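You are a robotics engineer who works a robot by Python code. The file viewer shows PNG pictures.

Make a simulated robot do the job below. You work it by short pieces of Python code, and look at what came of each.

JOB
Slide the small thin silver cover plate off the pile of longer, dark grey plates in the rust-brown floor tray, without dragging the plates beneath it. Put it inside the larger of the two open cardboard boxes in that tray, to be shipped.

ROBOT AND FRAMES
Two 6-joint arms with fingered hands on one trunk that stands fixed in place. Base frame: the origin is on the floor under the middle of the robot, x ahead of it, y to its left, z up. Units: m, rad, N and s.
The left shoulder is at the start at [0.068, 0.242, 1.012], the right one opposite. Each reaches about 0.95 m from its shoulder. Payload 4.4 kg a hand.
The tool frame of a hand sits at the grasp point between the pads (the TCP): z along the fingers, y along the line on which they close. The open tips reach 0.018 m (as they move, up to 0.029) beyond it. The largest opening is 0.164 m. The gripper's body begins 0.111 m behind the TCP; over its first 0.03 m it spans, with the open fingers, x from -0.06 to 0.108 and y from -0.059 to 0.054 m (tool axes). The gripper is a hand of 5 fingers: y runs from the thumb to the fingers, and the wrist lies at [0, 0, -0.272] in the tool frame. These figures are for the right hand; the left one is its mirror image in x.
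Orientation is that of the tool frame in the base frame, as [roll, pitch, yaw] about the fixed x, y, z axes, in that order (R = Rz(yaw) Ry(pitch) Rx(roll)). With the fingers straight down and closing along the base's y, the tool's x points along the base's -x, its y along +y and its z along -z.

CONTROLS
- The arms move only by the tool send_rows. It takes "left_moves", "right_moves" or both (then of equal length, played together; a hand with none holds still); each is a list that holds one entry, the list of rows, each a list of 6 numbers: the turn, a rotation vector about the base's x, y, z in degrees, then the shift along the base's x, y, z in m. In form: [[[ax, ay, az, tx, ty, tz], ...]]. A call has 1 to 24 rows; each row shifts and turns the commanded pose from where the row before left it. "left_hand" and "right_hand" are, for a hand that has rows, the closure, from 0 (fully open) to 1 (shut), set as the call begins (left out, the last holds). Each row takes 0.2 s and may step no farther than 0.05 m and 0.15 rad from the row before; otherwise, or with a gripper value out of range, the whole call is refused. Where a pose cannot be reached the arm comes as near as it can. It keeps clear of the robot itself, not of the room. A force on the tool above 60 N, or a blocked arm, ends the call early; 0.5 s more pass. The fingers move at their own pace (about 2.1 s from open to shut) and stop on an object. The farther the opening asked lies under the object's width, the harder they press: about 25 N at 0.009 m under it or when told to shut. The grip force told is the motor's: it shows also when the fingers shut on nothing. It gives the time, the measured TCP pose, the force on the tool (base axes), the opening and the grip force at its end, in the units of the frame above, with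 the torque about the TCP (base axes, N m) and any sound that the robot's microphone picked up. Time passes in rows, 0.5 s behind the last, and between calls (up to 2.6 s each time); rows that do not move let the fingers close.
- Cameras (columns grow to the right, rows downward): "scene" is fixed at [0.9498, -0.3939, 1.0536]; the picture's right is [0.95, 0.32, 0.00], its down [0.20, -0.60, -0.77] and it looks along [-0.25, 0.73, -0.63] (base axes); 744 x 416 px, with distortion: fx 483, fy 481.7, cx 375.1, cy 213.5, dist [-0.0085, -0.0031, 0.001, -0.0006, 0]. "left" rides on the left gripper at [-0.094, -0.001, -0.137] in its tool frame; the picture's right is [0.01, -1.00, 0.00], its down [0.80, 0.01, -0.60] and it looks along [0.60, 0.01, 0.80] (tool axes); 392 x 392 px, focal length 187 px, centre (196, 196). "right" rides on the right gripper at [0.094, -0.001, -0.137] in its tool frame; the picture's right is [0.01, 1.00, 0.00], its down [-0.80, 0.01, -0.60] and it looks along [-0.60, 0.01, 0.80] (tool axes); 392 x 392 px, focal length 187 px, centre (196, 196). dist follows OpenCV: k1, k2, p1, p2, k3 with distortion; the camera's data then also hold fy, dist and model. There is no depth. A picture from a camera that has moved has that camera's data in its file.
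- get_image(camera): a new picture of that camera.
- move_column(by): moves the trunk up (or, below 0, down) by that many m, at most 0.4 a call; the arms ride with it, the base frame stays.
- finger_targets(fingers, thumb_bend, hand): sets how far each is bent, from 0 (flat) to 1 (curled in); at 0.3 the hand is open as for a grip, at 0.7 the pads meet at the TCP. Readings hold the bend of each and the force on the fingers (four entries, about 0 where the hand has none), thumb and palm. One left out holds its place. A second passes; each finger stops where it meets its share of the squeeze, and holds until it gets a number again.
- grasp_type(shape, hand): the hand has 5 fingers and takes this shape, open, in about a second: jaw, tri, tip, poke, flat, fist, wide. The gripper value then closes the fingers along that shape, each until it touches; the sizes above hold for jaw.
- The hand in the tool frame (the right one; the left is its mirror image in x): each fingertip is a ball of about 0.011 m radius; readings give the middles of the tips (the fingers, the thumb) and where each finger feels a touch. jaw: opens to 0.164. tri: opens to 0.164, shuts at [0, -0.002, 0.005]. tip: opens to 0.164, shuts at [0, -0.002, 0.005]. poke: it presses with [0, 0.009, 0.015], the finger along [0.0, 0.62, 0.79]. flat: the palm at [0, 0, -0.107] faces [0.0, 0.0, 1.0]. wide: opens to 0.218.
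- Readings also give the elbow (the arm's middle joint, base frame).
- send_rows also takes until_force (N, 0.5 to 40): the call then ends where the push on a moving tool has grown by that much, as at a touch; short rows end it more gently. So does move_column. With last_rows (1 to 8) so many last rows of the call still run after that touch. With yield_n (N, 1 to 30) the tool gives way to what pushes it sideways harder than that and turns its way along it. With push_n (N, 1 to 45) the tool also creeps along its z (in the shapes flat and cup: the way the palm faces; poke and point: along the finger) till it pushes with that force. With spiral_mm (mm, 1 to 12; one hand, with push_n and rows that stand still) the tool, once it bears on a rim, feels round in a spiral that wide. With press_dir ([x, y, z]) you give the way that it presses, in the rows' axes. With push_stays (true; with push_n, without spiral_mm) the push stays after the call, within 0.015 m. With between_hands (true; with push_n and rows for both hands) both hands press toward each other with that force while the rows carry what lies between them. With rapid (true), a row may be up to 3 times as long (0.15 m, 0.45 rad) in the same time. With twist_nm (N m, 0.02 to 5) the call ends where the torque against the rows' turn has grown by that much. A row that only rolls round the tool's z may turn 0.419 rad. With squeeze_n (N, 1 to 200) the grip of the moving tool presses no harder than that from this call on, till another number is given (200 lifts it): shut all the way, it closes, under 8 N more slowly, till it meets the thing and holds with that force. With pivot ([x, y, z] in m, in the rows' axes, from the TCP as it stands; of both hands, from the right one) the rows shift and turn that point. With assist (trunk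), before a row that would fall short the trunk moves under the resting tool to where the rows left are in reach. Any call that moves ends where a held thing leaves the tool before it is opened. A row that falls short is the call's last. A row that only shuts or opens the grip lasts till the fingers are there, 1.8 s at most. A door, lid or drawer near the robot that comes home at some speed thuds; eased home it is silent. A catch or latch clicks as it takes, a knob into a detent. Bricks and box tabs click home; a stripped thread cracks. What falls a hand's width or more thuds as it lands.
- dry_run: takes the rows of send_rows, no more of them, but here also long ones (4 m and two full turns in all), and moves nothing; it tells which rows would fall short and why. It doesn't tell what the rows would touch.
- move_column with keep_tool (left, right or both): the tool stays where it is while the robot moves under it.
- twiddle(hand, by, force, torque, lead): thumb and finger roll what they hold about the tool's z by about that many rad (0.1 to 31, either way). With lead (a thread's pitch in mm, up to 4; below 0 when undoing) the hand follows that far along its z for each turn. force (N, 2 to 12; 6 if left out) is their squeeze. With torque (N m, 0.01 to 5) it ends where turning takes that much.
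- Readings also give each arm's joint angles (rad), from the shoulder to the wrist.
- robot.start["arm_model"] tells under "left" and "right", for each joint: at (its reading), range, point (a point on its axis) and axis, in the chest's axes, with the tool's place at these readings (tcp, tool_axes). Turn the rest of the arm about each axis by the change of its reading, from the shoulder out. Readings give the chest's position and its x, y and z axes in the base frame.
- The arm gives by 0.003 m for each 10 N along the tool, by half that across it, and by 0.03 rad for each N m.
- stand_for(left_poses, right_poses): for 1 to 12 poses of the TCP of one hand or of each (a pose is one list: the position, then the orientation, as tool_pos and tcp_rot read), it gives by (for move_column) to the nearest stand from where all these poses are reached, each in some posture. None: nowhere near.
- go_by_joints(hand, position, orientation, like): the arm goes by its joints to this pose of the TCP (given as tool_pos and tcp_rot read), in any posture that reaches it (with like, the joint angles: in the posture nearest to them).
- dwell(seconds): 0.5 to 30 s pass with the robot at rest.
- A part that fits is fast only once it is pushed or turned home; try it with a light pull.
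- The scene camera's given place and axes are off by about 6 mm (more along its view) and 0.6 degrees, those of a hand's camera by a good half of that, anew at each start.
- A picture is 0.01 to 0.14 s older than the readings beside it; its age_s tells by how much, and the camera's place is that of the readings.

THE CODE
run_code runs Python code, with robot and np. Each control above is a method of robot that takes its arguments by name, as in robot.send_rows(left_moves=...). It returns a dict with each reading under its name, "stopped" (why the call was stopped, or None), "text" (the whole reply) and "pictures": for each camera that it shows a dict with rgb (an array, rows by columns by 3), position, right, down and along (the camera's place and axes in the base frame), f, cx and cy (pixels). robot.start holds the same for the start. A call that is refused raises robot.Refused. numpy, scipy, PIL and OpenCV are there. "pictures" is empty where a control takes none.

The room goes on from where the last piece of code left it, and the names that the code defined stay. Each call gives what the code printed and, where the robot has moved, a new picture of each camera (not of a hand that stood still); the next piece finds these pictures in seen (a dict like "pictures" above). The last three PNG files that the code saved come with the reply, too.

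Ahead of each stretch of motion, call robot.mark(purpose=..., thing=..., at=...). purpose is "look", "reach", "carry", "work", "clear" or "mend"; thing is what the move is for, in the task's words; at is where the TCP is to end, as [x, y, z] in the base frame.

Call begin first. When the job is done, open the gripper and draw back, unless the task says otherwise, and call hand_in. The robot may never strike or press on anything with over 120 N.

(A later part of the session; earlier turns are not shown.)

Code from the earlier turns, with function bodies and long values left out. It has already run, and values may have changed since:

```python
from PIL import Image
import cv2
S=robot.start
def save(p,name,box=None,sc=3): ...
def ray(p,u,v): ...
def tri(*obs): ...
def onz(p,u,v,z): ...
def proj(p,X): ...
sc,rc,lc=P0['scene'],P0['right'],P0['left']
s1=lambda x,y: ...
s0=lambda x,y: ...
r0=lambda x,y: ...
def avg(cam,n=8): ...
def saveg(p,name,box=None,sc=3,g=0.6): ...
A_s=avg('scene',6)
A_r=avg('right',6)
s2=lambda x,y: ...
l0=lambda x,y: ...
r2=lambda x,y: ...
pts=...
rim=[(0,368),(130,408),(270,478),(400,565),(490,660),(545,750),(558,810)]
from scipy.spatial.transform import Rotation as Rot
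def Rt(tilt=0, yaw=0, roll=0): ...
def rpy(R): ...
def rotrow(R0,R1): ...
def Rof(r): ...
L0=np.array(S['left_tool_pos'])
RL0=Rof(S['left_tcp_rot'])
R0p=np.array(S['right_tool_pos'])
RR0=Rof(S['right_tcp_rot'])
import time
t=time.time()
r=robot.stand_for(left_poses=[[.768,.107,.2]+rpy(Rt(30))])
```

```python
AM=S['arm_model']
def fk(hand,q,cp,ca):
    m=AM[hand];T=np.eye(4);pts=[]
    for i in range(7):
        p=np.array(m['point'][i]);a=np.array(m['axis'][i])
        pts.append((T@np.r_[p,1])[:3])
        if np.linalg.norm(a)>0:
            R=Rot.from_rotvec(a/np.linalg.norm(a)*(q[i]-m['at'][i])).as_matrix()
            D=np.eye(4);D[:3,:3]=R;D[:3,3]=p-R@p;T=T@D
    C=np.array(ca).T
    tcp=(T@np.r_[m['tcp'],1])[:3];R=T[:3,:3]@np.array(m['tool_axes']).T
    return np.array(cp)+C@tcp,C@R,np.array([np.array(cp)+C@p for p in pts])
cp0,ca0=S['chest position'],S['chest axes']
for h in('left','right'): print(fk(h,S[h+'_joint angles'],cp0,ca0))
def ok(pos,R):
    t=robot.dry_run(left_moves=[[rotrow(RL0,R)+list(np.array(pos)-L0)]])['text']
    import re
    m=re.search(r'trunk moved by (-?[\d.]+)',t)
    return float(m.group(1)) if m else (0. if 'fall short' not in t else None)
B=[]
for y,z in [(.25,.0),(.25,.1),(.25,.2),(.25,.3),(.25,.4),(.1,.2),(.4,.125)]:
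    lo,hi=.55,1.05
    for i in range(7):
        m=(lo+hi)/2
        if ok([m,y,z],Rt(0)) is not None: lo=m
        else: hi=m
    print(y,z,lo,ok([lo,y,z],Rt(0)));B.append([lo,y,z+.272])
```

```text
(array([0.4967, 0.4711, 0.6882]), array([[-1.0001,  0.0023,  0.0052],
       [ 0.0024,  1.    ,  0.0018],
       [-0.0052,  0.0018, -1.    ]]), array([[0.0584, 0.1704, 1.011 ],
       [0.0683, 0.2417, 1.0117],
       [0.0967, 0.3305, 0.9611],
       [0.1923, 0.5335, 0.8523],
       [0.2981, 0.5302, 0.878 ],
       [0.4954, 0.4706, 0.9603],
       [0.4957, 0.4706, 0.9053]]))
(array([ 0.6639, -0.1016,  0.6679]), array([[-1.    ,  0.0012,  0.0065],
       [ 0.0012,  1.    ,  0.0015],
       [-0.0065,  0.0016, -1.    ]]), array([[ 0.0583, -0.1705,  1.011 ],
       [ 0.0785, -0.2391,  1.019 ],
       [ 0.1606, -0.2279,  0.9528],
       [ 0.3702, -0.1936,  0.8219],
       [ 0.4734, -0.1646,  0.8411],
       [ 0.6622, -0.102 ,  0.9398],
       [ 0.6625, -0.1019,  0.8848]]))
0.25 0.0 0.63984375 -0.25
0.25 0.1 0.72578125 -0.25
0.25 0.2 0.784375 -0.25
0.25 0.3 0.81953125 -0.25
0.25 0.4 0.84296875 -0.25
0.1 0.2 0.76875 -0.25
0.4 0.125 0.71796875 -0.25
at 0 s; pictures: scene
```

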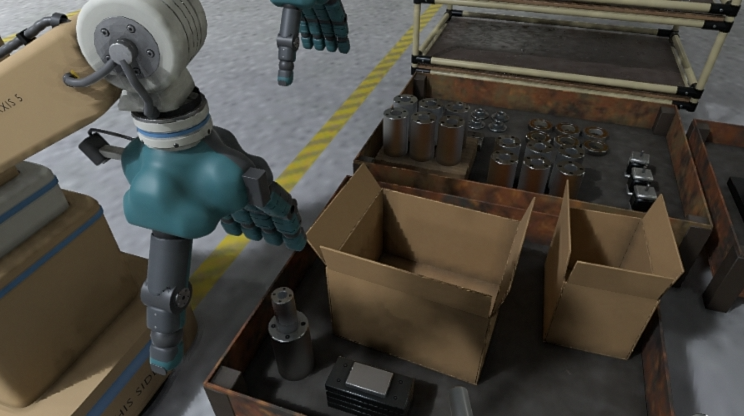

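```python
from scipy.optimize import least_squares
Bm=np.array(B)
s=least_squares(lambda v:np.linalg.norm(Bm+[.002,0,0]-v[:3],axis=1)-v[3],[.17,.24,.76,.68]);print('shoulder,R',s.x,s.fun)
def ik(hand,pos,R,cp,ca,q0):
    idx=[0,1,3,4,5,6];rg=np.array(AM[hand]['range'])[idx]
    def f(v):
        q=np.zeros(7);q[idx]=v;p,Rr,_=fk(hand,q,cp,ca)
        return np.r_[p-pos,0.2*Rot.from_matrix(Rr@R.T).as_rotvec()]
    v0=np.clip(np.array(q0)[idx],rg[:,0]+1e-3,rg[:,1]-1e-3)
    s=least_squares(f,v0,bounds=(rg[:,0]-0.02,rg[:,1]+.02));q=np.zeros(7);q[idx]=s.x
    return q,np.linalg.norm(s.fun),fk(hand,q,cp,ca)[2]
def chest(f,pit=24):
    p=8.9+(pit-8.9)*f
    return np.array(cp0)+f*np.array([.108,0,-.262]),Rot.from_euler('y',p,degrees=True).as_matrix().T
# flap / wall edges of the large box
edges={'leftflap':([.58,.242,.41],[.599,.531,.41]),'nearflap':([.627,.212,.42],[.961,.198,.42]),'leftwall':([.626,.236,.345],[.647,.53,.345]),'cyl':([.577,.137,.1],[.577,.137,.345])}
def segd(a,b,c,d):
    t=np.linspace(0,1,60)[:,None];P=np.array(a)+t*(np.array(b)-a);Q=np.array(c)+t*(np.array(d)-np.array(c))
    return np.linalg.norm(P[:,None]-Q[None],axis=2).min()
def rep(pos,R,cp,ca,q):
    q,e,P=ik('left',np.array(pos),R,cp,ca,q)
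    print(np.array(pos),'err %.3f'%e,'q',q.round(2),'elb',P[3].round(3),{k:round(min(segd(P[4],P[5],*v),segd(P[3],P[4],*v)),3) for k,v in edges.items()})
    return q
q=S['left_joint angles']
for pos in ([.68,.09,.72],[.70,.09,.68],[.68,.09,.5]):
    for f in (0,.5,1):
        q=rep(np.array(pos)-[0,0,.266*f*(pos[2]>.6)],Rt(0),*chest(f),q)
print()
for pos,R in [([.76,.1,.35],Rt(0)),([.765,.11,.21],Rt(0,0,-7)),([.765,.06,.21],Rt(0,0,-7)),([.76,.08,.47],Rt(0)),([.76,.36,.47],Rt(0)),([.76,.36,.3],Rt(0)),([.76,.36,.2],Rt(0)),([.74,.36,.125],Rt(0)),([.72,.36,.125],Rt(0)),([.745,.33,.125],Rt(0))]:
    q=rep(pos,R,*chest(1),q)
print(Rt(0,0,-7))
q=S['right_joint angles']
for pos in ([.48,-.25,.66],[.5,-.3,.62],[.45,-.3,.58]):
  for f in (0,1):
    q,e,P=ik('right',np.array(pos)-[0,0,.266*f],Rt(0),*chest(f),q);print(pos,f,q.round(2),round(e,3),P[3])
```

```text
shoulder,R [0.1684 0.2343 0.7624 0.682 ] [-0.0002  0.0003  0.0009 -0.0016  0.0007 -0.     -0.    ]
[0.68 0.09 0.72] err 0.009 q [ 1.24  0.07  0.    1.    0.22 -2.03  1.92] elb [0.398 0.187 0.872] {'leftflap': np.float64(0.494), 'nearflap': np.float64(0.491), 'leftwall': np.float64(0.566), 'cyl': np.float64(0.551)}
[0.68  0.09  0.587] err 0.055 q [ 1.17  0.1   0.    1.32  0.27 -2.03  1.96] elb [0.418 0.205 0.675] {'leftflap': np.float64(0.307), 'nearflap': np.float64(0.31), 'leftwall': np.float64(0.382), 'cyl': np.float64(0.367)}
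[0.68  0.09  0.454] err 0.082 q [ 1.03  0.23  0.    1.76  0.53 -2.03  2.08] elb [0.415 0.262 0.478] {'leftflap': np.float64(0.138), 'nearflap': np.float64(0.162), 'leftwall': np.float64(0.218), 'cyl': np.float64(0.219)}
[0.7  0.09 0.68] err 0.000 q [ 1.24  0.07  0.    0.88  0.2  -1.91  1.89] elb [0.397 0.185 0.871] {'leftflap': np.float64(0.482), 'nearflap': np.float64(0.478), 'leftwall': np.float64(0.553), 'cyl': np.float64(0.538)}
[0.7   0.09  0.547] err 0.019 q [ 1.2   0.07  0.    1.19  0.18 -2.03  1.92] elb [0.422 0.191 0.684] {'leftflap': np.float64(0.31), 'nearflap': np.float64(0.308), 'leftwall': np.float64(0.382), 'cyl': np.float64(0.364)}
[0.7   0.09  0.414] err 0.055 q [ 1.08  0.07  0.    1.58  0.18 -2.03  1.94] elb [0.419 0.204 0.483] {'leftflap': np.float64(0.144), 'nearflap': np.float64(0.153), 'leftwall': np.float64(0.216), 'cyl': np.float64(0.189)}
[0.68 0.09 0.5 ] err 0.000 q [ 1.1  -0.    0.    0.61  0.12 -1.5   1.85] elb [0.368 0.177 0.824] {'leftflap': np.float64(0.389), 'nearflap': np.float64(0.371), 'leftwall': np.float64(0.45), 'cyl': np.float64(0.434)}
[0.68 0.09 0.5 ] err 0.007 q [ 1.08  0.02  0.    1.3   0.1  -2.03  1.9 ] elb [0.392 0.186 0.647] {'leftflap': np.float64(0.285), 'nearflap': np.float64(0.286), 'leftwall': np.float64(0.357), 'cyl': np.float64(0.333)}
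[0.68 0.09 0.5 ] err 0.095 q [ 1.06  0.37  0.    1.82  0.8  -2.03  2.22] elb [0.431 0.306 0.5  ] {'leftflap': np.float64(0.16), 'nearflap': np.float64(0.189), 'leftwall': np.float64(0.24), 'cyl': np.float64(0.261)}

[0.76 0.1  0.35] err 0.000 q [ 1.25  0.1   0.    1.17  0.15 -1.96  1.9 ] elb [0.461 0.196 0.527] {'leftflap': np.float64(0.148), 'nearflap': np.float64(0.141), 'leftwall': np.float64(0.214), 'cyl': np.float64(0.196)}
[0.765 0.11  0.21 ] err 0.000 q [ 1.17  0.14  0.    0.86  0.27 -1.55  1.81] elb [0.446 0.215 0.507] {'leftflap': np.float64(0.086), 'nearflap': np.float64(0.068), 'leftwall': np.float64(0.145), 'cyl': np.float64(0.142)}
[0.765 0.06  0.21 ] err 0.000 q [ 1.23  0.06  0.    0.78  0.22 -1.51  1.86] elb [0.452 0.184 0.519] {'leftflap': np.float64(0.117), 'nearflap': np.float64(0.098), 'leftwall': np.float64(0.17), 'cyl': np.float64(0.14)}
[0.76 0.08 0.47] err 0.042 q [ 1.51  0.15  0.    0.99  0.27 -2.03  1.95] elb [0.511 0.183 0.609] {'leftflap': np.float64(0.218), 'nearflap': np.float64(0.213), 'leftwall': np.float64(0.289), 'cyl': np.float64(0.274)}
[0.76 0.36 0.47] err 0.021 q [ 1.18  0.73  0.    1.32  0.73 -2.03  1.76] elb [0.454 0.408 0.587] {'leftflap': np.float64(0.21), 'nearflap': np.float64(0.29), 'leftwall': np.float64(0.286), 'cyl': np.float64(0.382)}
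[0.76 0.36 0.3 ] err 0.000 q [ 1.07  0.56  0.    1.1   0.49 -1.79  1.63] elb [0.435 0.366 0.529] {'leftflap': np.float64(0.122), 'nearflap': np.float64(0.198), 'leftwall': np.float64(0.195), 'cyl': np.float64(0.299)}
[0.76 0.36 0.2 ] err 0.000 q [ 1.08  0.48  0.    0.83  0.42 -1.52  1.55] elb [0.436 0.341 0.517] {'leftflap': np.float64(0.071), 'nearflap': np.float64(0.157), 'leftwall': np.float64(0.133), 'cyl': np.float64(0.259)}
[0.74  0.36  0.125] err 0.000 q [ 1.07  0.43  0.    0.62  0.4  -1.31  1.5 ] elb [0.434 0.326 0.509] {'leftflap': np.float64(0.027), 'nearflap': np.float64(0.14), 'leftwall': np.float64(0.078), 'cyl': np.float64(0.232)}
[0.72  0.36  0.125] err 0.000 q [ 0.97  0.44  0.    0.8   0.4  -1.38  1.54] elb [0.406 0.337 0.487] {'leftflap': np.float64(0.013), 'nearflap': np.float64(0.145), 'leftwall': np.float64(0.067), 'cyl': np.float64(0.232)}
[0.745 0.33  0.125] err 0.000 q [ 1.08  0.39  0.    0.63  0.36 -1.32  1.54] elb [0.437 0.31  0.507] {'leftflap': np.float64(0.028), 'nearflap': np.float64(0.115), 'leftwall': np.float64(0.079), 'cyl': np.float64(0.21)}
[[-1.      0.      0.    ]
 [ 0.      0.9925 -0.1219]
 [ 0.     -0.1219 -0.9925]]
[0.48, -0.25, 0.66] 0 [ 0.42  0.59  0.    2.09  0.87 -2.03 -1.02] 0.05 [ 0.1944 -0.4244  0.7341]
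[0.48, -0.25, 0.66] 1 [ 0.48  0.82  0.    2.41  1.07 -2.03 -0.72] 0.031 [ 0.2518 -0.4854  0.4969]
[0.5, -0.3, 0.62] 0 [ 0.44  0.55  0.    1.92  0.71 -2.03 -1.19] 0.026 [ 0.2011 -0.4126  0.7296]
[0.5, -0.3, 0.62] 1 [ 0.45  0.77  0.    2.26  0.91 -2.03 -0.92] 0.012 [ 0.2413 -0.4749  0.484 ]
[0.45, -0.3, 0.58] 0 [ 0.29  0.49  0.    2.02  0.61 -2.03 -1.23] 0.018 [ 0.1507 -0.4001  0.7041]
[0.45, -0.3, 0.58] 1 [ 0.29  0.66  0.    2.34  0.73 -2.03 -1.  ] 0.005 [ 0.1814 -0.4506  0.4563]
at 0 s; pictures: none, as the robot has not moved
```

```python
_,_,PR=fk('right',S['right_joint angles'],cp0,ca0)
PR=PR+(R0p-fk('right',S['right_joint angles'],cp0,ca0)[0])
im=cv2.resize((np.clip(A_s['rgb']/255,0,1)**.7*255).astype(np.uint8),None,fx=3,fy=3,interpolation=cv2.INTER_CUBIC)
ax=PR[5]-PR[4];ax/=np.linalg.norm(ax);dn=np.array([0,0,-1.]);dn-=ax*(dn@ax);dn/=np.linalg.norm(dn);sd=np.cross(ax,dn)
for t in (0,.05,.1,.14):
    c=PR[5]-ax*t
    for r,col in((.04,(255,0,0)),(.055,(0,255,0))):
        pts=np.array([proj(sc,c+r*(np.cos(a)*dn+np.sin(a)*sd))*3 for a in np.linspace(0,2*np.pi,40)]).astype(np.int32)
        cv2.polylines(im,[pts],True,col,1)
    cv2.circle(im,tuple((proj(sc,c)*3).astype(int)),4,(0,0,255),-1)
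    cv2.circle(im,tuple((proj(sc,c+.04*dn)*3).astype(int)),4,(255,0,255),-1)
Image.fromarray(im[:900,:1100]).save('s1.png')
q=S['left_joint angles']
for y in (.33,.38,.43):
  for x in (.74,.75,.76,.77):
    q=rep([x,y,.127],Rt(0),*chest(1),q)
```

```text
[0.74  0.33  0.127] err 0.000 q [ 1.05  0.39  0.    0.69  0.36 -1.35  1.55] elb [0.428 0.314 0.5  ] {'leftflap': np.float64(0.024), 'nearflap': np.float64(0.116), 'leftwall': np.float64(0.077), 'cyl': np.float64(0.21)}
[0.75  0.33  0.127] err 0.000 q [ 1.11  0.39  0.    0.59  0.36 -1.3   1.53] elb [0.444 0.308 0.513] {'leftflap': np.float64(0.033), 'nearflap': np.float64(0.114), 'leftwall': np.float64(0.083), 'cyl': np.float64(0.212)}
[0.76  0.33  0.127] err 0.000 q [ 1.18  0.39  0.    0.45  0.36 -1.24  1.51] elb [0.462 0.3   0.532] {'leftflap': np.float64(0.047), 'nearflap': np.float64(0.112), 'leftwall': np.float64(0.093), 'cyl': np.float64(0.214)}
[0.77  0.33  0.127] err 0.001 q [ 1.31  0.39  0.    0.18  0.37 -1.11  1.45] elb [0.491 0.285 0.57 ] {'leftflap': np.float64(0.072), 'nearflap': np.float64(0.111), 'leftwall': np.float64(0.109), 'cyl': np.float64(0.221)}
[0.74  0.38  0.127] err 0.008 q [ 1.35  0.46  0.    0.01  0.44 -1.06  1.32] elb [0.499 0.305 0.589] {'leftflap': np.float64(0.076), 'nearflap': np.float64(0.149), 'leftwall': np.float64(0.105), 'cyl': np.float64(0.254)}
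[0.75  0.38  0.127] err 0.002 q [ 1.36  0.46  0.    0.01  0.43 -1.04  1.32] elb [0.5   0.304 0.59 ] {'leftflap': np.float64(0.078), 'nearflap': np.float64(0.148), 'leftwall': np.float64(0.108), 'cyl': np.float64(0.254)}
[0.76  0.38  0.127] err 0.002 q [ 1.29  0.46  0.    0.18  0.42 -1.11  1.37] elb [0.486 0.311 0.569] {'leftflap': np.float64(0.067), 'nearflap': np.float64(0.148), 'leftwall': np.float64(0.104), 'cyl': np.float64(0.25)}
[0.77  0.38  0.127] err 0.007 q [ 1.29  0.45  0.    0.18  0.42 -1.09  1.37] elb [0.487 0.31  0.57 ] {'leftflap': np.float64(0.069), 'nearflap': np.float64(0.147), 'leftwall': np.float64(0.106), 'cyl': np.float64(0.25)}
[0.74  0.43  0.127] err 0.000 q [ 1.32  0.53  0.    0.03  0.49 -1.04  1.24] elb [0.491 0.33  0.588] {'leftflap': np.float64(0.07), 'nearflap': np.float64(0.184), 'leftwall': np.float64(0.099), 'cyl': np.float64(0.283)}
[0.75  0.43  0.127] err 0.004 q [ 1.25  0.52  0.    0.18  0.48 -1.1   1.29] elb [0.478 0.336 0.57 ] {'leftflap': np.float64(0.062), 'nearflap': np.float64(0.185), 'leftwall': np.float64(0.097), 'cyl': np.float64(0.281)}
[0.76  0.43  0.127] err 0.009 q [ 1.26  0.52  0.    0.18  0.47 -1.08  1.3 ] elb [0.479 0.335 0.57 ] {'leftflap': np.float64(0.064), 'nearflap': np.float64(0.183), 'leftwall': np.float64(0.1), 'cyl': np.float64(0.28)}
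[0.77  0.43  0.127] err 0.015 q [ 1.26  0.52  0.    0.18  0.47 -1.06  1.3 ] elb [0.48  0.334 0.571] {'leftflap': np.float64(0.066), 'nearflap': np.float64(0.181), 'leftwall': np.float64(0.102), 'cyl': np.float64(0.279)}
at 0 s; pictures: s1.png
```

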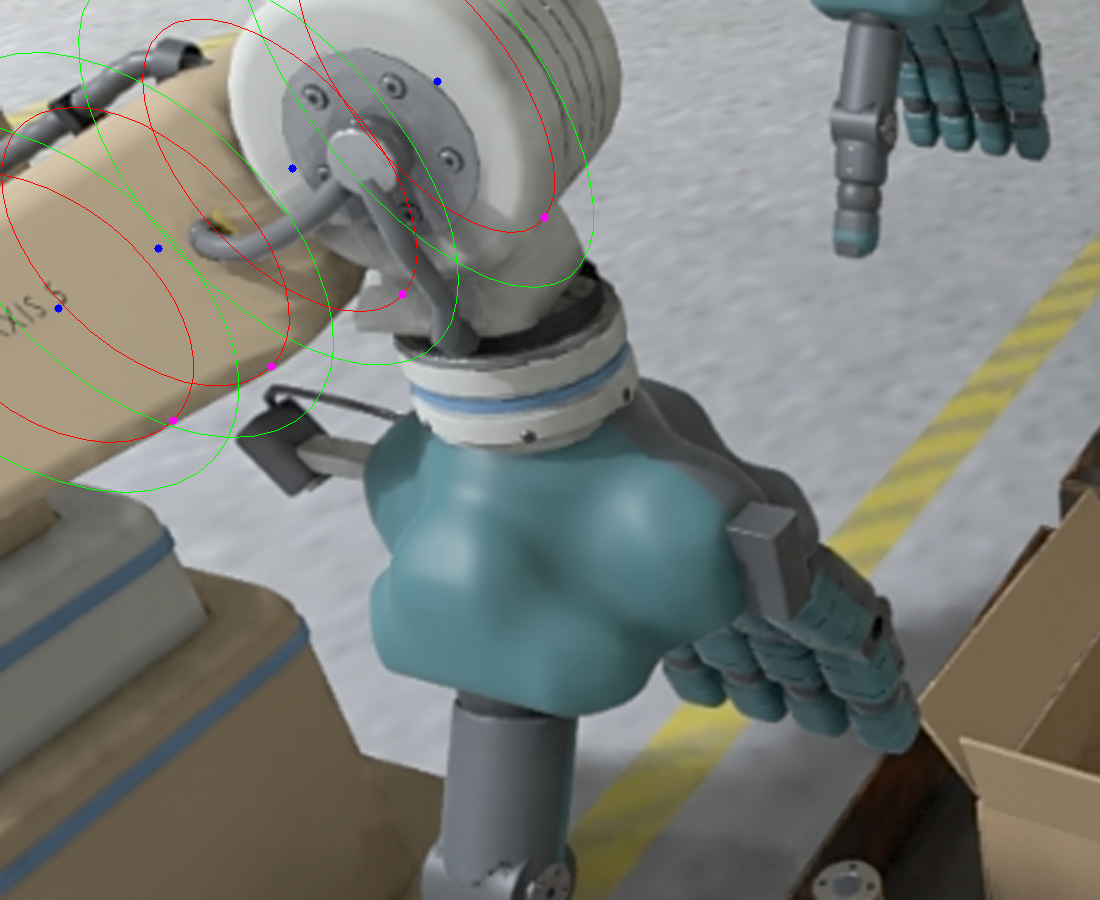

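```python
from scipy.spatial.transform import Slerp
from scipy.interpolate import CubicSpline, PchipInterpolator
cur=dict(S)
def upd(r):
    for k,v in r.items():
        if k!='pictures': cur[k]=v
    return r
def pose(h='left'): return np.array(cur[h+'_tool_pos']),Rof(cur[h+'_tcp_rot'])
def ease(n):
    t=np.arange(n+1)/n
    v=np.minimum(1,np.minimum((t[:-1]+.5/n),(1-t[:-1]-.5/n))/.25+.15)
    return np.r_[0,np.cumsum(v)]/v.sum()
def path(wps,n,eased=True):
    P=np.array([w[0] for w in wps],float);Rs=Rot.from_matrix([w[1] for w in wps])
    d=np.r_[0,np.cumsum(np.linalg.norm(np.diff(P,axis=0),axis=1)+1e-6)];d/=d[-1]
    s=np.clip(ease(n) if eased else np.arange(n+1)/n,0,1)
    f=PchipInterpolator(d,P) if len(P)>2 else (lambda s:P[0]+s[:,None]*(P[1]-P[0]))
    return list(zip(f(s),Slerp(d,Rs)(s).as_matrix()))
def rows(ps):
    return [[float(x) for x in rotrow(a[1],b[1])+list(b[0]-a[0])] for a,b in zip(ps[:-1],ps[1:])]
def show(r,h='left'):
    print('stopped',r['stopped'])
    for k in r:
        if k.startswith(h) or k in('t','chest position','chest axes','trunk travel left (down, up)') or 'sound' in k: print(' ',k,r[k])
TL=(np.array([.77,.085,.69]),Rt(22));TR=(np.array([.49,-.28,.61]),Rt(20))
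q=S['left_joint angles']
for f in (0,.5,1): q=rep(TL[0]-[0,0,.266*f],TL[1],*chest(f),q)
q=S['right_joint angles']
for f in (0,.5,1):
    q,e,P=ik('right',TR[0]-[0,0,.266*f],TR[1],*chest(f),q);print(q.round(2),round(e,3),P[3])
rl=rows(path([pose('left'),TL],14));rr=rows(path([pose('right'),TR],14))
print(np.linalg.norm(np.array(rl)[:,3:],axis=1).max())
print(robot.dry_run(left_moves=[rl],right_moves=[rr])['text'])
```

```text
[0.77  0.085 0.69 ] err 0.000 q [ 1.13  0.03  0.    1.09  0.03 -1.64  1.88] elb [0.375 0.183 0.833] {'leftflap': np.float64(0.46), 'nearflap': np.float64(0.458), 'leftwall': np.float64(0.532), 'cyl': np.float64(0.514)}
[0.77  0.085 0.557] err 0.000 q [ 1.1   0.01  0.    1.39 -0.03 -1.8   1.87] elb [0.396 0.181 0.653] {'leftflap': np.float64(0.302), 'nearflap': np.float64(0.304), 'leftwall': np.float64(0.375), 'cyl': np.float64(0.35)}
[0.77  0.085 0.424] err 0.000 q [ 1.11 -0.01  0.    1.64 -0.09 -1.92  1.85] elb [0.416 0.174 0.486] {'leftflap': np.float64(0.171), 'nearflap': np.float64(0.176), 'leftwall': np.float64(0.239), 'cyl': np.float64(0.197)}
[ 0.26  0.35  0.    2.2   0.33 -1.92 -1.3 ] 0.0 [ 0.1364 -0.3557  0.6816]
[ 0.24  0.43  0.    2.36  0.38 -1.91 -1.21] 0.0 [ 0.1434 -0.3825  0.5518]
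[ 0.22  0.52  0.    2.51  0.42 -1.87 -1.1 ] 0.0 [ 0.1478 -0.4136  0.4337]
0.0411021577356187
left hand would fall short: row 4, 5, 7 (row 4: joint 5 at its end (1 is at the shoulder); short by 0.043 m and 0.017 rad; another posture of the arm reaches the last pose; with assist the robot looks for a place from which the rows are in reach)
right hand would fall short: row 2, 3, 4, 5, 6, 7, 8, 9, 10, 11, 12, 13, 14 (row 2: joint 5 at its end (1 is at the shoulder); short by 0.014 m and 0.017 rad; another posture of the arm reaches the last pose; with assist the robot looks for a place from which the rows are in reach)
left fingertips at the last pose, as now bent (base frame): [[0.811, 0.178, 0.702], [0.784, 0.178, 0.691], [0.758, 0.178, 0.681], [0.731, 0.178, 0.67], [0.769, -0.012, 0.688]]
right fingertips at the last pose, as now bent (base frame): [[0.45, -0.187, 0.591], [0.477, -0.187, 0.601], [0.504, -0.187, 0.611], [0.531, -0.187, 0.621], [0.49, -0.376, 0.608]]
at 0 s; pictures: scene
```

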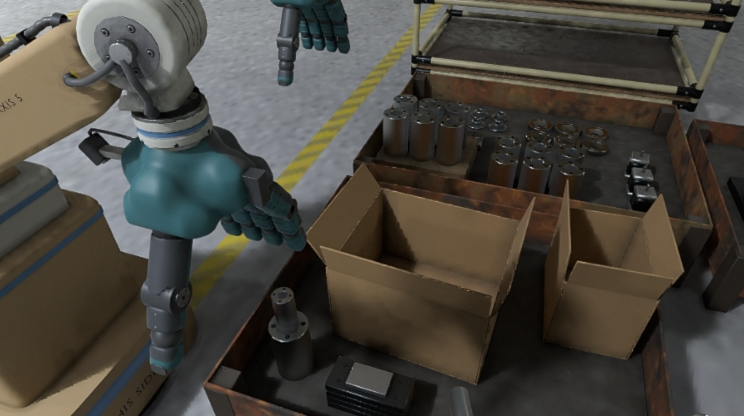

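```python
TL=(np.array([.77,.085,.68]),Rt(22));TR=(np.array([.52,-.28,.60]),Rt(22))
ML=(np.array([.64,.31,.675]),Rt(15));MR=(np.array([.615,-.175,.635]),Rt(16))
rl=rows(path([pose('left'),ML,TL],14));rr=rows(path([pose('right'),MR,TR],14))
print(robot.dry_run(left_moves=[rl],right_moves=[rr])['text'])
q=S['right_joint angles']
for f in (0,.5,1):
    q,e,P=ik('right',TR[0]-[0,0,.266*f],TR[1],*chest(f),q);print(q.round(2),round(e,3),P[3])
```

```text
right hand would fall short: row 2, 3 (row 2: joint 5 at its end (1 is at the shoulder); short by 0.01 m and 0.017 rad; another posture of the arm reaches the last pose; with assist the robot looks for a place from which the rows are in reach)
left fingertips at the last pose, as now bent (base frame): [[0.81, 0.178, 0.692], [0.783, 0.178, 0.681], [0.758, 0.178, 0.67], [0.731, 0.178, 0.659], [0.769, -0.012, 0.678]]
right fingertips at the last pose, as now bent (base frame): [[0.48, -0.187, 0.58], [0.507, -0.187, 0.591], [0.533, -0.187, 0.601], [0.56, -0.187, 0.612], [0.519, -0.376, 0.599]]
[ 0.29  0.33  0.    2.11  0.29 -1.83 -1.33] 0.0 [ 0.1466 -0.3481  0.6814]
[ 0.27  0.4   0.    2.28  0.34 -1.84 -1.25] 0.0 [ 0.1538 -0.372   0.5484]
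[ 0.25  0.48  0.    2.43  0.37 -1.82 -1.16] 0.0 [ 0.1585 -0.3998  0.4258]
at 0 s; pictures: scene
```

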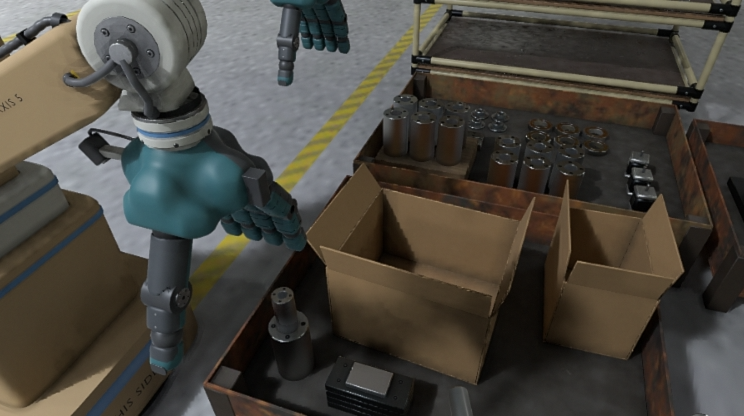

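```python
MR=(np.array([.648,-.135,.645]),Rt(11))
rr=rows(path([pose('right'),MR,TR],14))
t=robot.dry_run(left_moves=[rl],right_moves=[rr])['text'];print(t)
if 'fall short' not in t:
    robot.mark(purpose='reach',thing='silver cover plate',at=[.77,.085,.68])
    r=upd(robot.send_rows(left_moves=[rl],right_moves=[rr],left_hand=0.46));show(r);show(r,'right')
    V1=r['pictures']
```

```text
every row is in reach
left fingertips at the last pose, as now bent (base frame): [[0.81, 0.178, 0.692], [0.783, 0.178, 0.681], [0.758, 0.178, 0.67], [0.731, 0.178, 0.659], [0.769, -0.012, 0.678]]
right fingertips at the last pose, as now bent (base frame): [[0.481, -0.187, 0.58], [0.508, -0.187, 0.59], [0.533, -0.187, 0.601], [0.56, -0.187, 0.612], [0.52, -0.376, 0.598]]
stopped None
  t 4.1
  left_tool_pos [0.7699, 0.0842, 0.6807]
  left_tcp_rot [3.139, 0.379, -3.141]
  left_wrist_force [-0.5, -0.1, 1.1]
  left_wrist_torque [0.0, 0.02, -0.03]
  left_finger_gap 0.0884
  left_grasp_force 0.0
  left_shape jaw
  left_bend [0.48, 0.49]
  left_finger forces [0.0, 0.0, 0.0, 0.0, 0.0, 0.0]
  left_fingertips [[-0.043, 0.0563, 0.0066], [-0.0142, 0.0557, 0.0073], [0.0138, 0.0555, 0.0073], [0.0427, 0.056, 0.0069], [0.0005, -0.0569, 0.0029]]
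  left_joint angles [1.1, 0.016, 0.0, 1.126, 0.01, -1.651, 1.874]
  left_elbow [0.3681, 0.182, 0.8249]
  left joints allow a turn about the tool's z of [4.887, -1.047]
  trunk travel left (down, up) [-0.266, 0.476]
  chest position [0.0456, -0.0014, 1.0124]
  chest axes [[0.9881, 0.0002, -0.1537], [0.0001, 1.0, 0.0014], [0.1537, -0.0014, 0.9881]]
stopped None
  t 4.1
  right_tool_pos [0.5191, -0.2819, 0.6024]
  right_tcp_rot [3.139, 0.386, -3.141]
  right_wrist_force [-0.8, 0.1, -0.1]
  right_wrist_torque [-0.03, 0.0, 0.0]
  right_finger_gap 0.1643
  right_grasp_force 0.1
  right_shape jaw
  right_bend [0.3, 0.3]
  right_finger forces [0.1, 0.0, 0.0, 0.1, 0.1, 0.1]
  right_fingertips [[0.0424, 0.0934, 0.0069], [0.0142, 0.0929, 0.0062], [-0.0146, 0.0925, 0.0075], [-0.0424, 0.0927, 0.0076], [0.0006, -0.0963, 0.0048]]
  right_joint angles [0.276, 0.337, 0.0, 2.149, 0.309, -1.847, -1.319]
  right_elbow [0.1431, -0.3526, 0.6833]
  right joints allow a turn about the tool's z of [4.189, -1.571]
  trunk travel left (down, up) [-0.266, 0.476]
  chest position [0.0456, -0.0014, 1.0124]
  chest axes [[0.9881, 0.0002, -0.1537], [0.0001, 1.0, 0.0014], [0.1537, -0.0014, 0.9881]]
at 4 s; pictures: scene, right, left
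```

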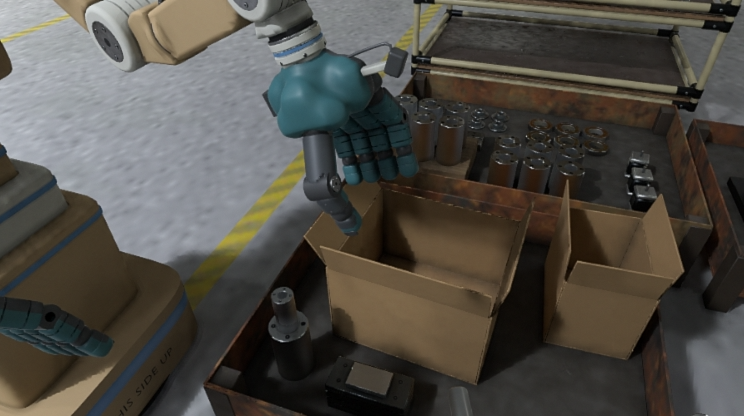

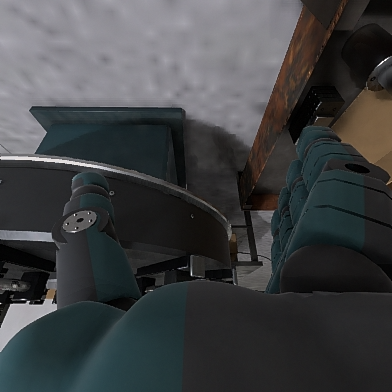

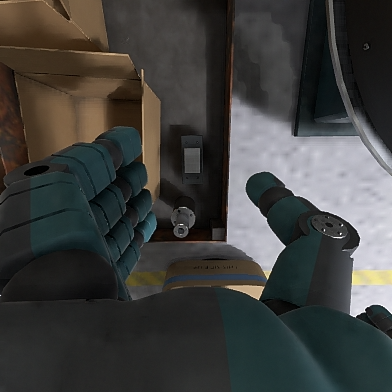

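```python
L1=avg('left',5);R1=avg('right',3)
saveg(L1,'l1.png',(0,0,392,260),4,.7);saveg(R1,'r1.png',(0,90,280,300),4,.7)
obs=[r2(*q) for q in rim]+[(R1,0,157),(R1,60,158),(R1,130,171),(R1,190,194),(R1,228,223)]+[(L1,328,0),(L1,330,50),(L1,343,100),(L1,365,142),(L1,391,172)]
def f(v): return [np.linalg.norm(onz(*o,v[2])[:2]-v[:2])-v[3] for o in obs]
s=least_squares(f,[1,-.5,.5,.38]);print(s.x,s.fun)
```

```text
[ 1.1291 -0.6124  0.4507  0.4831] [-0.0019  0.0033  0.0029  0.0039 -0.0009  0.0004  0.0022 -0.0021  0.0021  0.0016 -0.005  -0.0053 -0.0014  0.0021  0.0012 -0.0009 -0.0022]
at 4 s; pictures: l1.png, r1.png
```

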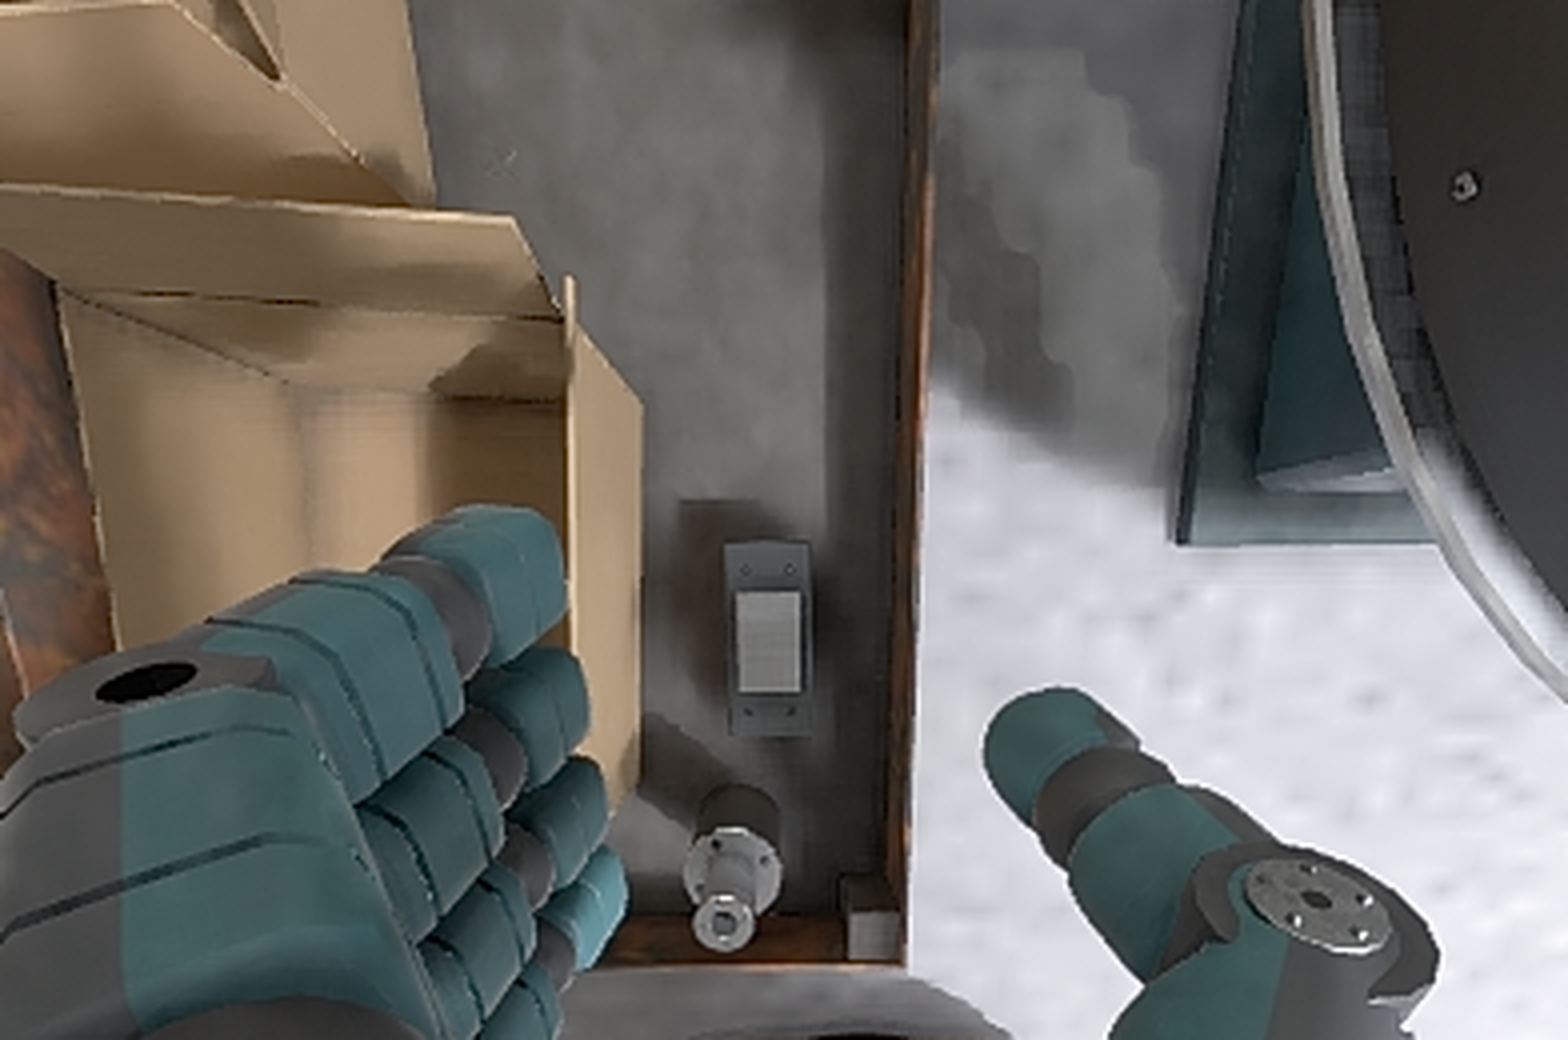

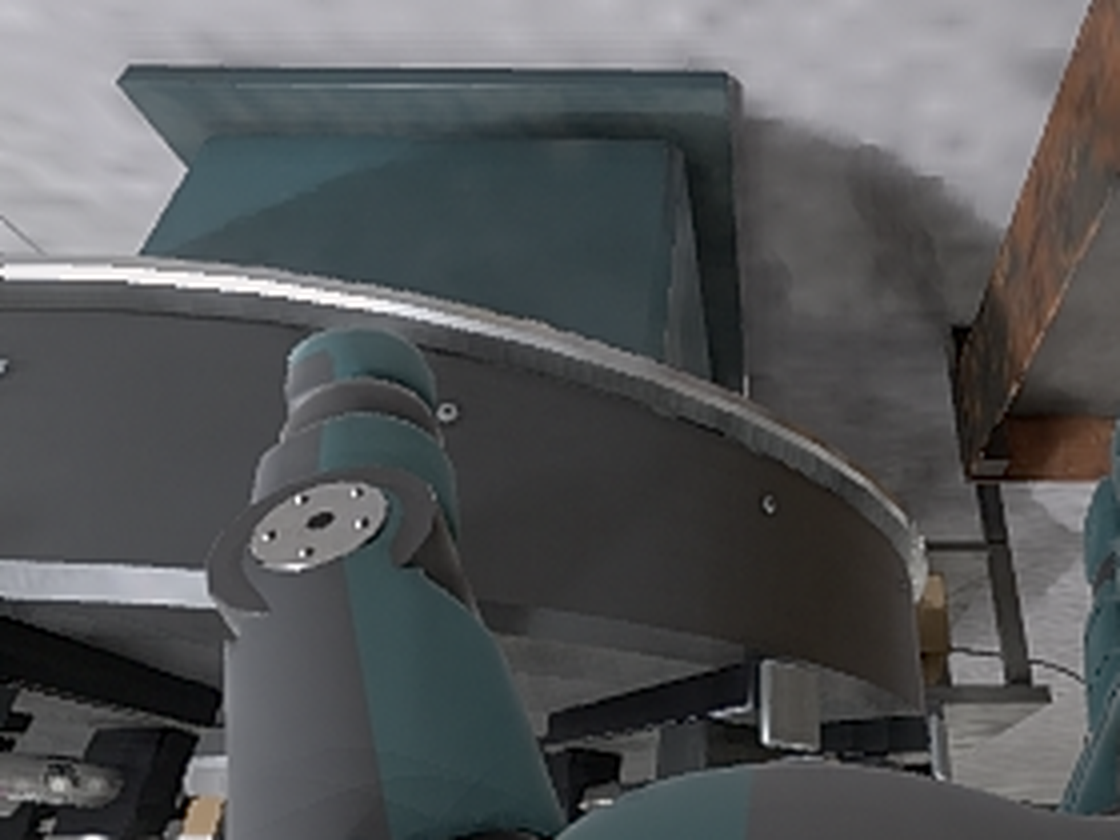

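```python
robot.mark(purpose='reach',thing='silver cover plate',at=[.77,.085,.415])
r=upd(robot.move_column(by=-0.265));show(r);show(r,'right')
```

```text
stopped None
  t 7.9
  left_tool_pos [0.7674, 0.0858, 0.4164]
  left_tcp_rot [3.134, 0.386, 3.141]
  left_wrist_force [-0.2, -0.3, 0.6]
  left_wrist_torque [0.0, 0.0, 0.01]
  left_finger_gap 0.0884
  left_grasp_force 0.1
  left_shape jaw
  left_bend [0.48, 0.49]
  left_finger forces [0.0, 0.0, 0.1, 0.0, 0.0, 0.1]
  left_fingertips [[-0.043, 0.0563, 0.0066], [-0.0142, 0.0557, 0.0073], [0.0138, 0.0555, 0.0073], [0.0427, 0.056, 0.0069], [0.0005, -0.0569, 0.0029]]
  left_joint angles [1.227, 0.047, 0.0, 1.576, -0.061, -1.892, 1.864]
  left_elbow [0.4051, 0.1797, 0.49]
  trunk travel left (down, up) [-0.001, 0.741]
  chest position [0.1287, -0.0011, 0.7483]
  chest axes [[0.8783, 0.0008, -0.478], [0.0, 1.0, 0.0017], [0.478, -0.0015, 0.8783]]
stopped None
  t 7.9
  right_tool_pos [0.5183, -0.2801, 0.338]
  right_tcp_rot [3.133, 0.384, 3.14]
  right_wrist_force [-0.1, 0.8, -0.1]
  right_wrist_torque [-0.02, -0.03, 0.01]
  right_finger_gap 0.1643
  right_grasp_force 0.0
  right_shape jaw
  right_bend [0.3, 0.3]
  right_finger forces [0.0, 0.0, 0.0, 0.1, 0.0, 0.0]
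  right_fingertips [[0.0424, 0.0934, 0.0069], [0.0142, 0.0929, 0.0062], [-0.0146, 0.0925, 0.0075], [-0.0424, 0.0927, 0.0076], [0.0006, -0.0963, 0.0048]]
  right_joint angles [0.389, 0.579, 0.0, 2.41, 0.447, -1.82, -1.066]
  right_elbow [0.1658, -0.4224, 0.432]
  trunk travel left (down, up) [-0.001, 0.741]
  chest position [0.1287, -0.0011, 0.7483]
  chest axes [[0.8783, 0.0008, -0.478], [0.0, 1.0, 0.0017], [0.478, -0.0015, 0.8783]]
at 8 s; pictures: scene, right, left
```

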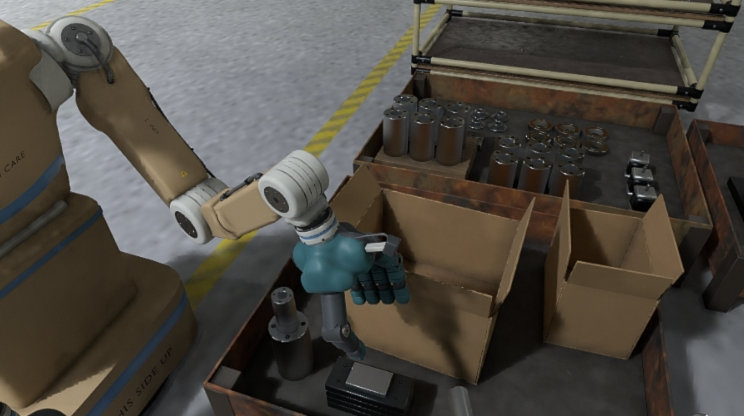

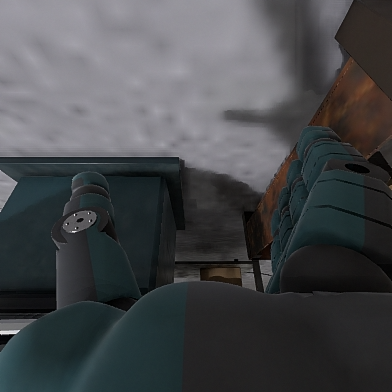

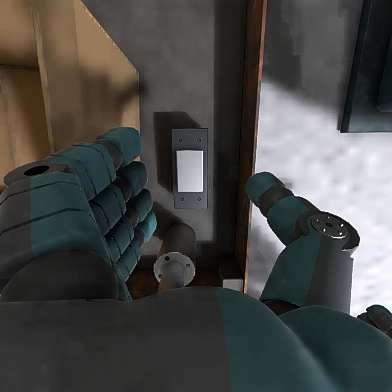

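```python
L2=avg('left',6);S2=avg('scene',4)
saveg(L2,'l1.png',(160,118,220,218),12,.7);saveg(L2,'l2.png',(0,0,392,320),4,.7)
saveg(S2,'s1.png',(150,130,450,416),4,.7)
cp,ca=cur['chest position'],cur['chest axes']
print(fk('left',cur['left_joint angles'],cp,ca))
q=cur['left_joint angles']
for pos,R in [([.76,.1,.3],Rt(0)),([.765,.10,.203],Rt(0,0,0)),([.765,.10,.203],Rt(0,0,7)),([.765,.10,.203],Rt(5,0,7)),([.765,.06,.203],Rt(0,0,0)),([.765,.06,.203],Rt(5,0,7)),([.73,.34,.115],Rt(0)),([.72,.34,.115],Rt(0)),([.74,.34,.14],Rt(0))]:
    q=rep(pos,R,cp,ca,cur['left_joint angles'])
    p0,R0=pose();print('    ',robot.dry_run(left_moves=[[rotrow(R0,R)+list(np.array(pos)-p0)]])['text'].split('\n')[0][:120])
```

```text
(array([0.7636, 0.0826, 0.4267]), array([[-0.9234, -0.    ,  0.3838],
       [ 0.0042,  1.    ,  0.01  ],
       [-0.3838,  0.0108, -0.9232]]), array([[0.1395, 0.1663, 0.7436],
       [0.1636, 0.2341, 0.7464],
       [0.2295, 0.2193, 0.6646],
       [0.4058, 0.176 , 0.4936],
       [0.5   , 0.1422, 0.5365],
       [0.6593, 0.0799, 0.6779],
       [0.6804, 0.0804, 0.6271]]))
[0.76 0.1  0.3 ] err 0.000 q [ 1.37  0.14  0.    0.94  0.17 -1.77  1.87] elb [0.447 0.192 0.537] {'leftflap': np.float64(0.144), 'nearflap': np.float64(0.135), 'leftwall': np.float64(0.209), 'cyl': np.float64(0.186)}
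     every row is in reach
[0.765 0.1   0.203] err 0.000 q [ 1.43  0.12  0.    0.54  0.16 -1.43  1.84] elb [0.456 0.179 0.552] {'leftflap': np.float64(0.13), 'nearflap': np.float64(0.106), 'leftwall': np.float64(0.18), 'cyl': np.float64(0.157)}
     every row is in reach
[0.765 0.1   0.203] err 0.000 q [ 1.52  0.08  0.    0.37  0.03 -1.38  1.9 ] elb [0.467 0.155 0.577] {'leftflap': np.float64(0.16), 'nearflap': np.float64(0.134), 'leftwall': np.float64(0.205), 'cyl': np.float64(0.171)}
     every row is in reach
[0.765 0.1   0.203] err 0.000 q [ 1.35  0.06  0.    0.7  -0.04 -1.46  1.9 ] elb [0.433 0.166 0.526] {'leftflap': np.float64(0.138), 'nearflap': np.float64(0.119), 'leftwall': np.float64(0.186), 'cyl': np.float64(0.14)}
     every row is in reach
[0.765 0.06  0.203] err 0.000 q [ 1.53  0.07  0.    0.35  0.15 -1.33  1.88] elb [0.469 0.15  0.582] {'leftflap': np.float64(0.166), 'nearflap': np.float64(0.14), 'leftwall': np.float64(0.212), 'cyl': np.float64(0.175)}
     every row is in reach
[0.765 0.06  0.203] err 0.000 q [ 1.43  0.    0.    0.56 -0.06 -1.4   1.96] elb [0.443 0.14  0.547] {'leftflap': np.float64(0.17), 'nearflap': np.float64(0.151), 'leftwall': np.float64(0.215), 'cyl': np.float64(0.158)}
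     every row is in reach
[0.73  0.34  0.115] err 0.000 q [ 1.26  0.43  0.    0.39  0.39 -1.2   1.48] elb [0.439 0.3   0.532] {'leftflap': np.float64(0.031), 'nearflap': np.float64(0.118), 'leftwall': np.float64(0.075), 'cyl': np.float64(0.213)}
     every row is in reach
[0.72  0.34  0.115] err 0.000 q [ 1.18  0.43  0.    0.55  0.39 -1.27  1.51] elb [0.418 0.31  0.511] {'leftflap': np.float64(0.018), 'nearflap': np.float64(0.122), 'leftwall': np.float64(0.066), 'cyl': np.float64(0.212)}
     every row is in reach
[0.74 0.34 0.14] err 0.000 q [ 1.25  0.44  0.    0.49  0.39 -1.29  1.5 ] elb [0.437 0.306 0.531] {'leftflap': np.float64(0.045), 'nearflap': np.float64(0.122), 'leftwall': np.float64(0.095), 'cyl': np.float64(0.222)}
     every row is in reach
at 8 s; pictures: scene, l1.png, l2.png, s1.png
```

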